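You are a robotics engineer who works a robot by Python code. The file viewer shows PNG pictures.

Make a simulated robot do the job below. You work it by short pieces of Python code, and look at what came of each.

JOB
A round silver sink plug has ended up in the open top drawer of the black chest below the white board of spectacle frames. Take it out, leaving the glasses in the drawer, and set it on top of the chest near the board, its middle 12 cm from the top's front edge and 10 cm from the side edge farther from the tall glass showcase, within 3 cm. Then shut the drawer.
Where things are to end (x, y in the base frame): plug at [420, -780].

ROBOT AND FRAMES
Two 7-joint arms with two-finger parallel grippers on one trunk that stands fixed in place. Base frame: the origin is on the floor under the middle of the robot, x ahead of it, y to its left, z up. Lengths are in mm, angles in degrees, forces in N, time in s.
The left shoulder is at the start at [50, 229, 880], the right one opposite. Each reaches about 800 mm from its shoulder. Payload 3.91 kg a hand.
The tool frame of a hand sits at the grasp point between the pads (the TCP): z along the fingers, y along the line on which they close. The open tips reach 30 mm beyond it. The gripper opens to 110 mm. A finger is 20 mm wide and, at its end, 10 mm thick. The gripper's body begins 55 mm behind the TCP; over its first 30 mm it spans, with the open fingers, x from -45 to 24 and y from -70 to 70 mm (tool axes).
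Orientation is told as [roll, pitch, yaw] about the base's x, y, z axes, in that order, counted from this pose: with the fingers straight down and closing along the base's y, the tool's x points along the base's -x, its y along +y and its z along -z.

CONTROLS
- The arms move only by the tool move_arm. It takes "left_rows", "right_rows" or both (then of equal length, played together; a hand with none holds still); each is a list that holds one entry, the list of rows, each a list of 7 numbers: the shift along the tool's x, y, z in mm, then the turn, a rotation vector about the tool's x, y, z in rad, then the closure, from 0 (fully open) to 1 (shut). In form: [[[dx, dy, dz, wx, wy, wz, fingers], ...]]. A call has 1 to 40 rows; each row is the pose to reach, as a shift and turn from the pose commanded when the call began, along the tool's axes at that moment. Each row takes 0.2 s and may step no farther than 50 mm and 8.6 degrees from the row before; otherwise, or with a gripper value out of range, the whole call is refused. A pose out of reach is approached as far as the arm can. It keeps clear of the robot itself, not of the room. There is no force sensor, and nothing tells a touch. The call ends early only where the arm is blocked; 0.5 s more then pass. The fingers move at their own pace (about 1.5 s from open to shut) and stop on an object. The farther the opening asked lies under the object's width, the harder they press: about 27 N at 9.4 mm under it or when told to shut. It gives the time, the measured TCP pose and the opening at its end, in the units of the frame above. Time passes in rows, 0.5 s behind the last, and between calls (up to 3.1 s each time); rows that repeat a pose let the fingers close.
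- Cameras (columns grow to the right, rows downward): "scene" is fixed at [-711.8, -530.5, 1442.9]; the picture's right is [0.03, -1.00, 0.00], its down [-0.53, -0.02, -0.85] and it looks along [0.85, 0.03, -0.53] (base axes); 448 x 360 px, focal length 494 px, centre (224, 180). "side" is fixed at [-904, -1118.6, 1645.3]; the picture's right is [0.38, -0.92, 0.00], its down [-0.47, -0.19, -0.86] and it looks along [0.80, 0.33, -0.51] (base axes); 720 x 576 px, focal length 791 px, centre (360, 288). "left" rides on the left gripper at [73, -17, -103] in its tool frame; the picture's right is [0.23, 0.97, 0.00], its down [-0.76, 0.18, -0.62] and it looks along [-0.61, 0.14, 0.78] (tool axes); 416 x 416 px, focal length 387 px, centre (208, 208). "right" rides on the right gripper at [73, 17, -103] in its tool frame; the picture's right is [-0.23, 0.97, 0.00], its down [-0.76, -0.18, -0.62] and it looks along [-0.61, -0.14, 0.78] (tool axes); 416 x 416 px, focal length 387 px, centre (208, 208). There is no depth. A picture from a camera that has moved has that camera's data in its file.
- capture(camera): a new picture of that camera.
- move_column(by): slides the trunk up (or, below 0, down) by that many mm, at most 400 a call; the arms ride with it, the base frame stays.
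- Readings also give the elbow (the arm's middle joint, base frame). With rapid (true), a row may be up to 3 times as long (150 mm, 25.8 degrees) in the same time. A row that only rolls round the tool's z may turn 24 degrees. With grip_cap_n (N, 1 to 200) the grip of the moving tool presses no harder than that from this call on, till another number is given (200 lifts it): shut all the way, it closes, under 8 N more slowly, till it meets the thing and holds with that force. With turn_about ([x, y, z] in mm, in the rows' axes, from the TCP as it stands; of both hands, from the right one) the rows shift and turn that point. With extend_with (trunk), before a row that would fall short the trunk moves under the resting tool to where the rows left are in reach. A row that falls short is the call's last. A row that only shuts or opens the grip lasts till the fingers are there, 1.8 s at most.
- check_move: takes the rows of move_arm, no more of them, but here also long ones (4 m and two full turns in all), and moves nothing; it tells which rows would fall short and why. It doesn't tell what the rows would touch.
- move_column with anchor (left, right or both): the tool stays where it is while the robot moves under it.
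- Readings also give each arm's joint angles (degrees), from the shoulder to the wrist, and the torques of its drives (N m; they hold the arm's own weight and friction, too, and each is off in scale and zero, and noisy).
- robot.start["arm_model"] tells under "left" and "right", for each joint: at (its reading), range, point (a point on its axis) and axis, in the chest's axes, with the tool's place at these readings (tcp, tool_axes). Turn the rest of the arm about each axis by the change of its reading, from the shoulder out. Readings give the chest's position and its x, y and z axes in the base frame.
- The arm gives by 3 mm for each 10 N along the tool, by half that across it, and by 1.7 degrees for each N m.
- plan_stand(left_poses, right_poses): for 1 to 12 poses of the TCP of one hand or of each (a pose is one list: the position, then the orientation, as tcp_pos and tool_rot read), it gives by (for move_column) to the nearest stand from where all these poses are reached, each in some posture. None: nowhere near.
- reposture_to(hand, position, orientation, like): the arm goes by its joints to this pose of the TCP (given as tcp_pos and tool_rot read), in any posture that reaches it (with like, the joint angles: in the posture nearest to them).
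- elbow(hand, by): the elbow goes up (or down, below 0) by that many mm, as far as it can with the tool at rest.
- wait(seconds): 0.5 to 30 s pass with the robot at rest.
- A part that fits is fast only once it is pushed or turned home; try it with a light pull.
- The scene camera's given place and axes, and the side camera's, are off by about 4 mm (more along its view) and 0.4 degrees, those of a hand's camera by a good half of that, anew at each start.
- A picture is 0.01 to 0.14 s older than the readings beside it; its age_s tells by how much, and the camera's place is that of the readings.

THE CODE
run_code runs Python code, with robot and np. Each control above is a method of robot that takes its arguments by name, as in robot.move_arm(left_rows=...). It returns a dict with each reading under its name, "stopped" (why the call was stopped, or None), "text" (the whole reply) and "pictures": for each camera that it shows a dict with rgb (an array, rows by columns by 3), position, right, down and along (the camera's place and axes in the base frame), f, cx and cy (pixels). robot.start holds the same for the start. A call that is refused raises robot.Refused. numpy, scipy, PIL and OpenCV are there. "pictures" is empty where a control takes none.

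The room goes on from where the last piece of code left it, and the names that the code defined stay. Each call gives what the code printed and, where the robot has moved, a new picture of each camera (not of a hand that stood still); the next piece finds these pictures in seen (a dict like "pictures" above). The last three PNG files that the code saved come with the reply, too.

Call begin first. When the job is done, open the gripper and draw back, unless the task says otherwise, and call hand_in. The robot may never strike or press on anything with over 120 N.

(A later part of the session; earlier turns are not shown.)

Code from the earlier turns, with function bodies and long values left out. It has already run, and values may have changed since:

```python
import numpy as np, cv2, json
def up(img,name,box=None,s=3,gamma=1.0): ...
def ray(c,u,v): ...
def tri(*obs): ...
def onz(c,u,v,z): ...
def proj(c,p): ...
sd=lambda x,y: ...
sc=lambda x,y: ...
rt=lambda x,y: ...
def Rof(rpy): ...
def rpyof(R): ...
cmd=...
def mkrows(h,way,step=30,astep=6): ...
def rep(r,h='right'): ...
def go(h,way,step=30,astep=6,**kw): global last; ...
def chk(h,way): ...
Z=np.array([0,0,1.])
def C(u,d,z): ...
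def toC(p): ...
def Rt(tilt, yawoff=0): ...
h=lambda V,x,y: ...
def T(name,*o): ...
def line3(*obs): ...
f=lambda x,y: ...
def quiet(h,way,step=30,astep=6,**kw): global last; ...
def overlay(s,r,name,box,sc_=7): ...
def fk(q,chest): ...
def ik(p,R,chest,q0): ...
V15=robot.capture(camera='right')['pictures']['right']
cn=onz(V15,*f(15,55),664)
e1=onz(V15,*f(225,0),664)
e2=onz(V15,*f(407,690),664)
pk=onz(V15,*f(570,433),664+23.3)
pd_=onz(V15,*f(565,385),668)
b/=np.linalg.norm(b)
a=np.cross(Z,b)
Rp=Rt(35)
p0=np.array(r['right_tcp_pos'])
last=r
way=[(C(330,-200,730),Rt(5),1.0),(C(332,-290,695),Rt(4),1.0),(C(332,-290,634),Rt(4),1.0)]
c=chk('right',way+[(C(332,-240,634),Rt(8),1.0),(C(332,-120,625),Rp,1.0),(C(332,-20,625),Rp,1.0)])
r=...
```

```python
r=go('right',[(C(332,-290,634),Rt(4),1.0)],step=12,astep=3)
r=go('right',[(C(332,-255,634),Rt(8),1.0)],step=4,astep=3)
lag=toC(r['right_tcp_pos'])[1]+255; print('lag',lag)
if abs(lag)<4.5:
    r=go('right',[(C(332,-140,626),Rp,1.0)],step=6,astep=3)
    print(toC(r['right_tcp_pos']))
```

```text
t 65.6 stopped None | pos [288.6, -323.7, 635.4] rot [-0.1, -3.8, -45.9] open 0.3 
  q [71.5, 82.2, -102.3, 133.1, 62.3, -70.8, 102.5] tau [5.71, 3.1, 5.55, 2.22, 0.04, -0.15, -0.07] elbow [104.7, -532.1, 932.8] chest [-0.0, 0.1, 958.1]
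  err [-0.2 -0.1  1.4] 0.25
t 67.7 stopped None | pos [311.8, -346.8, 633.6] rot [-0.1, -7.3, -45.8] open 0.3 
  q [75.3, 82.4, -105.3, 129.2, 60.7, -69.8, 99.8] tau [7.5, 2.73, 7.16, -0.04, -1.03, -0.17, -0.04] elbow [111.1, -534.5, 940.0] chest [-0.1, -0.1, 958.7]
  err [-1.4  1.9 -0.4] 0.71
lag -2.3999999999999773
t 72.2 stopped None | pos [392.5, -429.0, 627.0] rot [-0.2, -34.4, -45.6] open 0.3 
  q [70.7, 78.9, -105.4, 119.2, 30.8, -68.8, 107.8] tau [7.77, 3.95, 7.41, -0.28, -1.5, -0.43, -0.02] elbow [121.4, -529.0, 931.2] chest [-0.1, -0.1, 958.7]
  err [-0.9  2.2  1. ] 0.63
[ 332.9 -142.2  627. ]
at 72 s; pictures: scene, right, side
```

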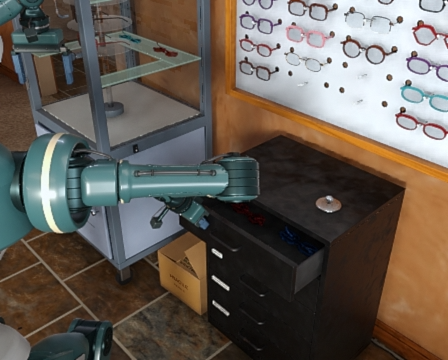

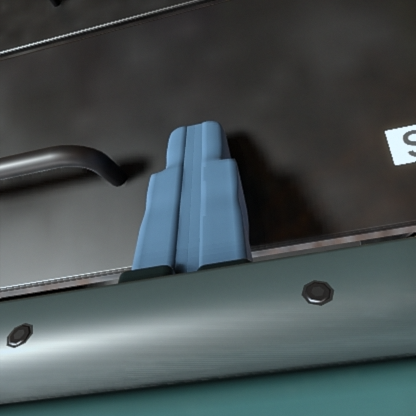

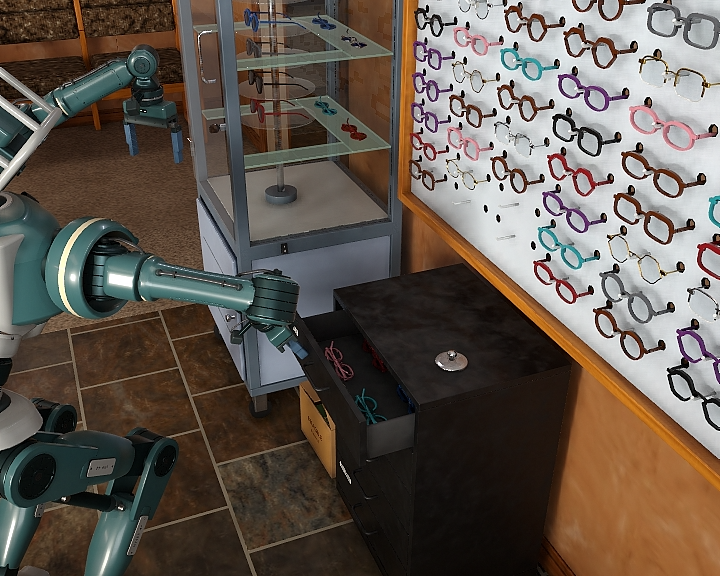

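```python
r=go('right',[(C(332,-42,625),Rt(38),1.0)],step=6,astep=3)
print(toC(r['right_tcp_pos']))
for d in np.arange(-36,-5,3):
    r=quiet('right',[(C(332,d,625),Rt(38),1.0)],step=3)
    c=toC(r['right_tcp_pos']); print(d,c,'lag',round(d-c[1],1),r['right_tool_rot'],r['right_joint torques'],r['stopped'])
    if d-c[1]>4.8 or r['stopped']: break
```

```text
t 76.0 stopped None | pos [459.1, -499.7, 626.3] rot [0.1, -37.4, -45.6] open 0.3 
  q [75.7, 75.3, -107.3, 100.4, 35.8, -57.2, 97.6] tau [9.09, 2.85, 7.46, -1.27, -1.12, -0.38, -0.06] elbow [143.1, -524.0, 928.6] chest [0.5, -0.4, 958.7]
  err [-2.6  1.7  1.3] 0.66
[331.3 -45.1 626.3]
-36 [332.8 -37.5 626. ] lag 1.5 [0.1, -37.4, -45.6] [9.33, 2.97, 7.83, -1.65, -1.11, -0.24, -0.07] None
-33 [331.6 -33.9 624.9] lag 0.9 [0.1, -37.4, -45.6] [9.68, 2.92, 7.44, -1.23, -1.05, -0.26, -0.05] None
-30 [331.8 -32.5 624.8] lag 2.5 [0.2, -37.7, -46.0] [9.19, 3.12, 7.88, -1.94, -1.22, -0.44, 0.03] None
-27 [331.6 -28.7 625.2] lag 1.7 [0.2, -37.7, -46.1] [9.51, 3.29, 7.46, -1.76, -1.12, -0.26, -0.03] None
-24 [331.6 -25.4 626.7] lag 1.4 [0.2, -37.7, -46.1] [9.69, 3.05, 7.76, -1.36, -1.06, -0.21, -0.06] None
-21 [332.6 -23.7 624.5] lag 2.7 [0.2, -37.7, -45.9] [10.39, 3.27, 8.05, -2.63, -1.47, -0.15, -0.06] None
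-18 [332.6 -23.6 624.7] lag 5.6 [0.0, -37.4, -45.8] [12.42, 4.26, 9.37, -4.09, -2.48, -0.04, -0.04] None
at 81 s; pictures: scene, right, side
```

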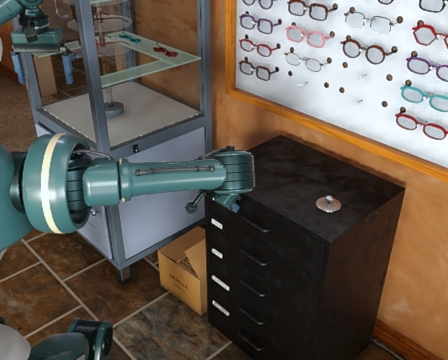

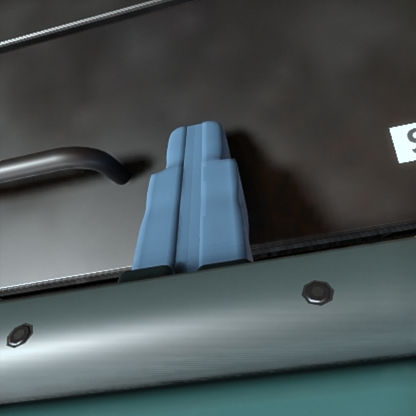

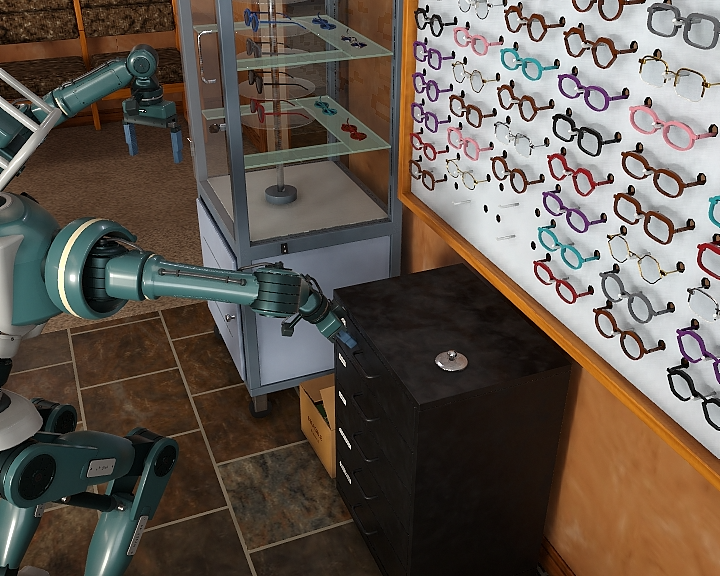

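```python
r=go('right',[(C(332,-45,627),Rt(38),1.0)],step=6,astep=3)
r=go('right',[(C(320,-120,690),Rt(25),1.0),(C(230,-150,760),Rt(20),0.0),(None,None,0.0)],step=15,astep=3)
robot.wait(seconds=2)
V16=robot.capture(camera='right')['pictures']['right']
s=robot.capture(camera='side')['pictures']['side']
s2=robot.capture(camera='scene')['pictures']['scene']
up(V16['rgb'],'a.png',None,2.5,0.6)
up(s['rgb'],'b.png',(280,240,600,576),3,0.55)
up(s2['rgb'],'c.png',(140,110,448,360),3,0.55)
```

```text
t 81.8 stopped None | pos [459.9, -500.9, 629.4] rot [0.1, -38.0, -46.0] open 0.3 
  q [74.9, 75.6, -106.1, 101.1, 34.9, -58.3, 98.3] tau [7.82, 2.67, 6.66, 0.47, -0.56, -0.2, 0.05] elbow [141.5, -527.5, 928.7] chest [0.5, -0.5, 958.7]
  err [ 0.3 -1.6  2.4] 0.16
t 85.2 stopped None | pos [311.9, -494.5, 763.0] rot [-0.3, -20.1, -45.9] open 109.8 
  q [87.3, 106.7, -91.1, 126.8, 69.6, -78.9, 68.5] tau [2.27, -0.06, 6.79, 0.01, -0.37, 0.01, 0.01] elbow [-18.8, -529.4, 959.1] chest [-0.0, -0.6, 955.3]
  err [-1.4  0.6  3. ] 0.36
at 87 s; pictures: scene, right, side, a.png, b.png, c.png
```

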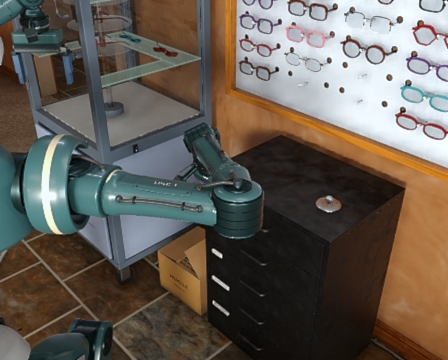

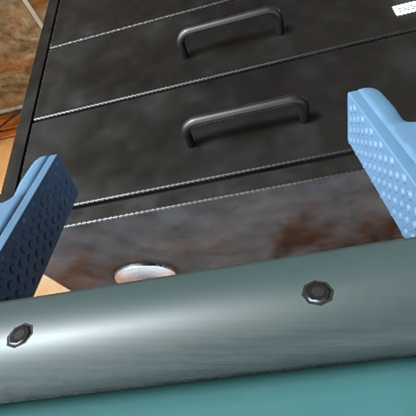

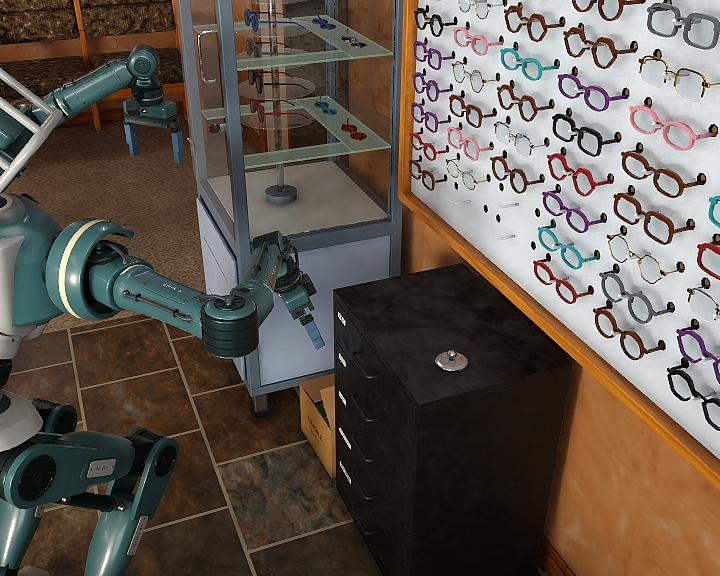

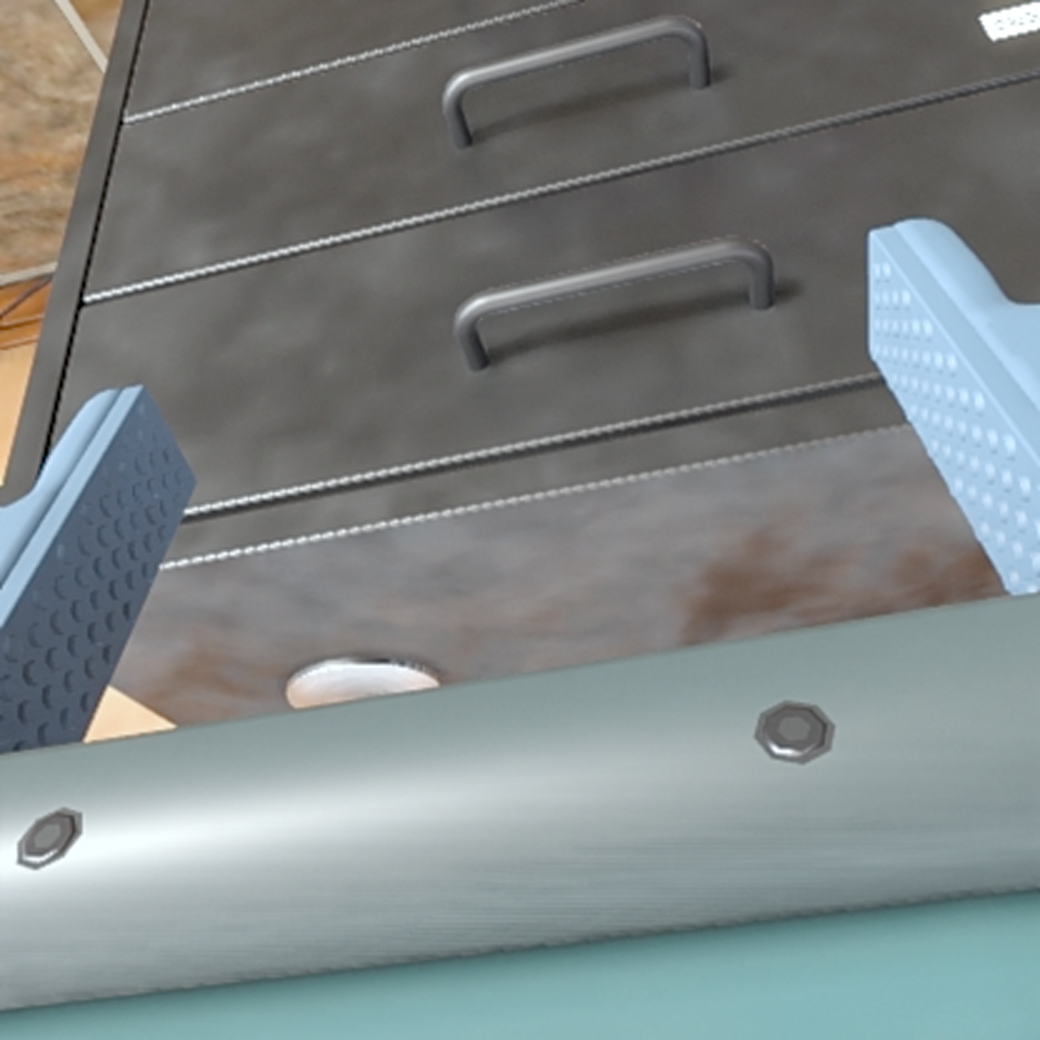

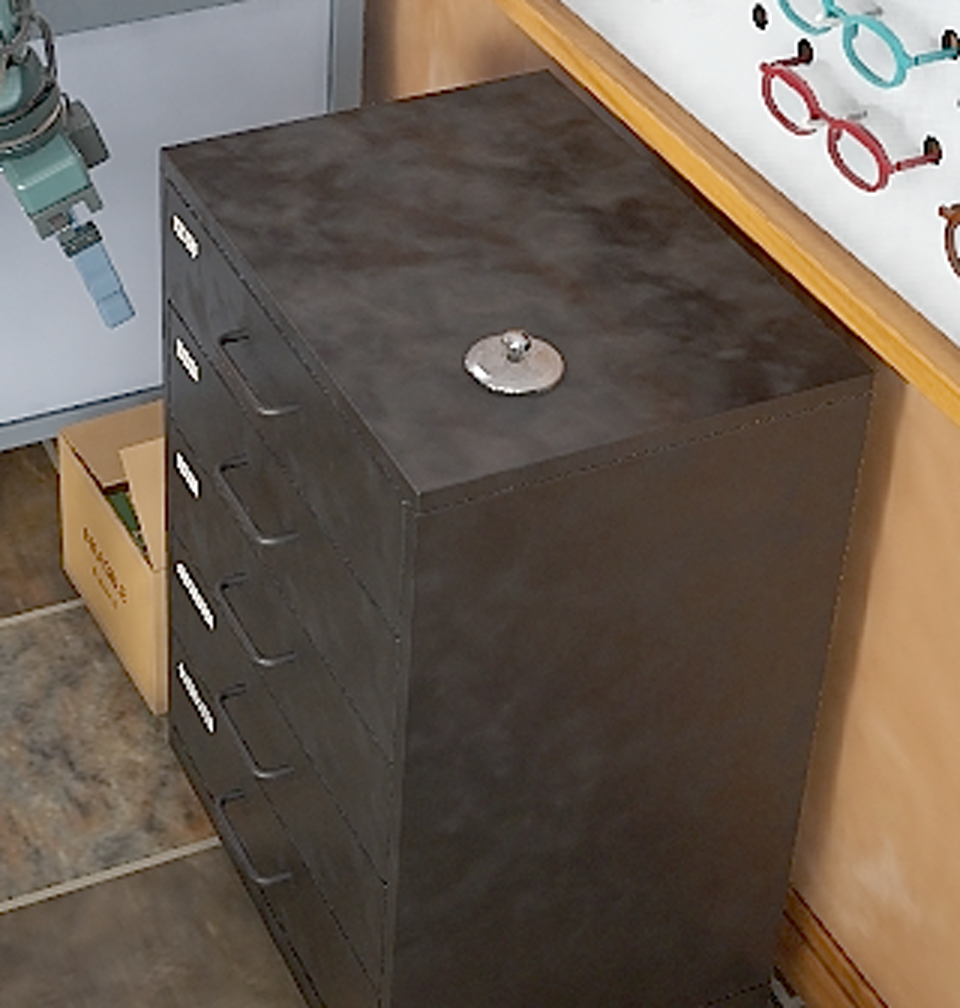

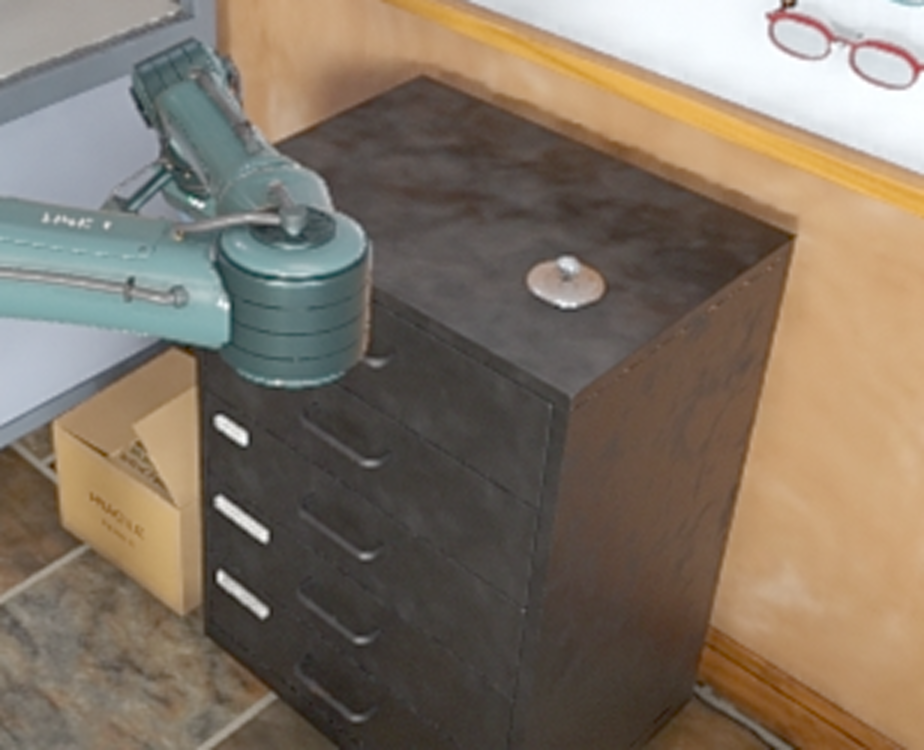

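Request:
hand_in()

```text
Handed in.
```

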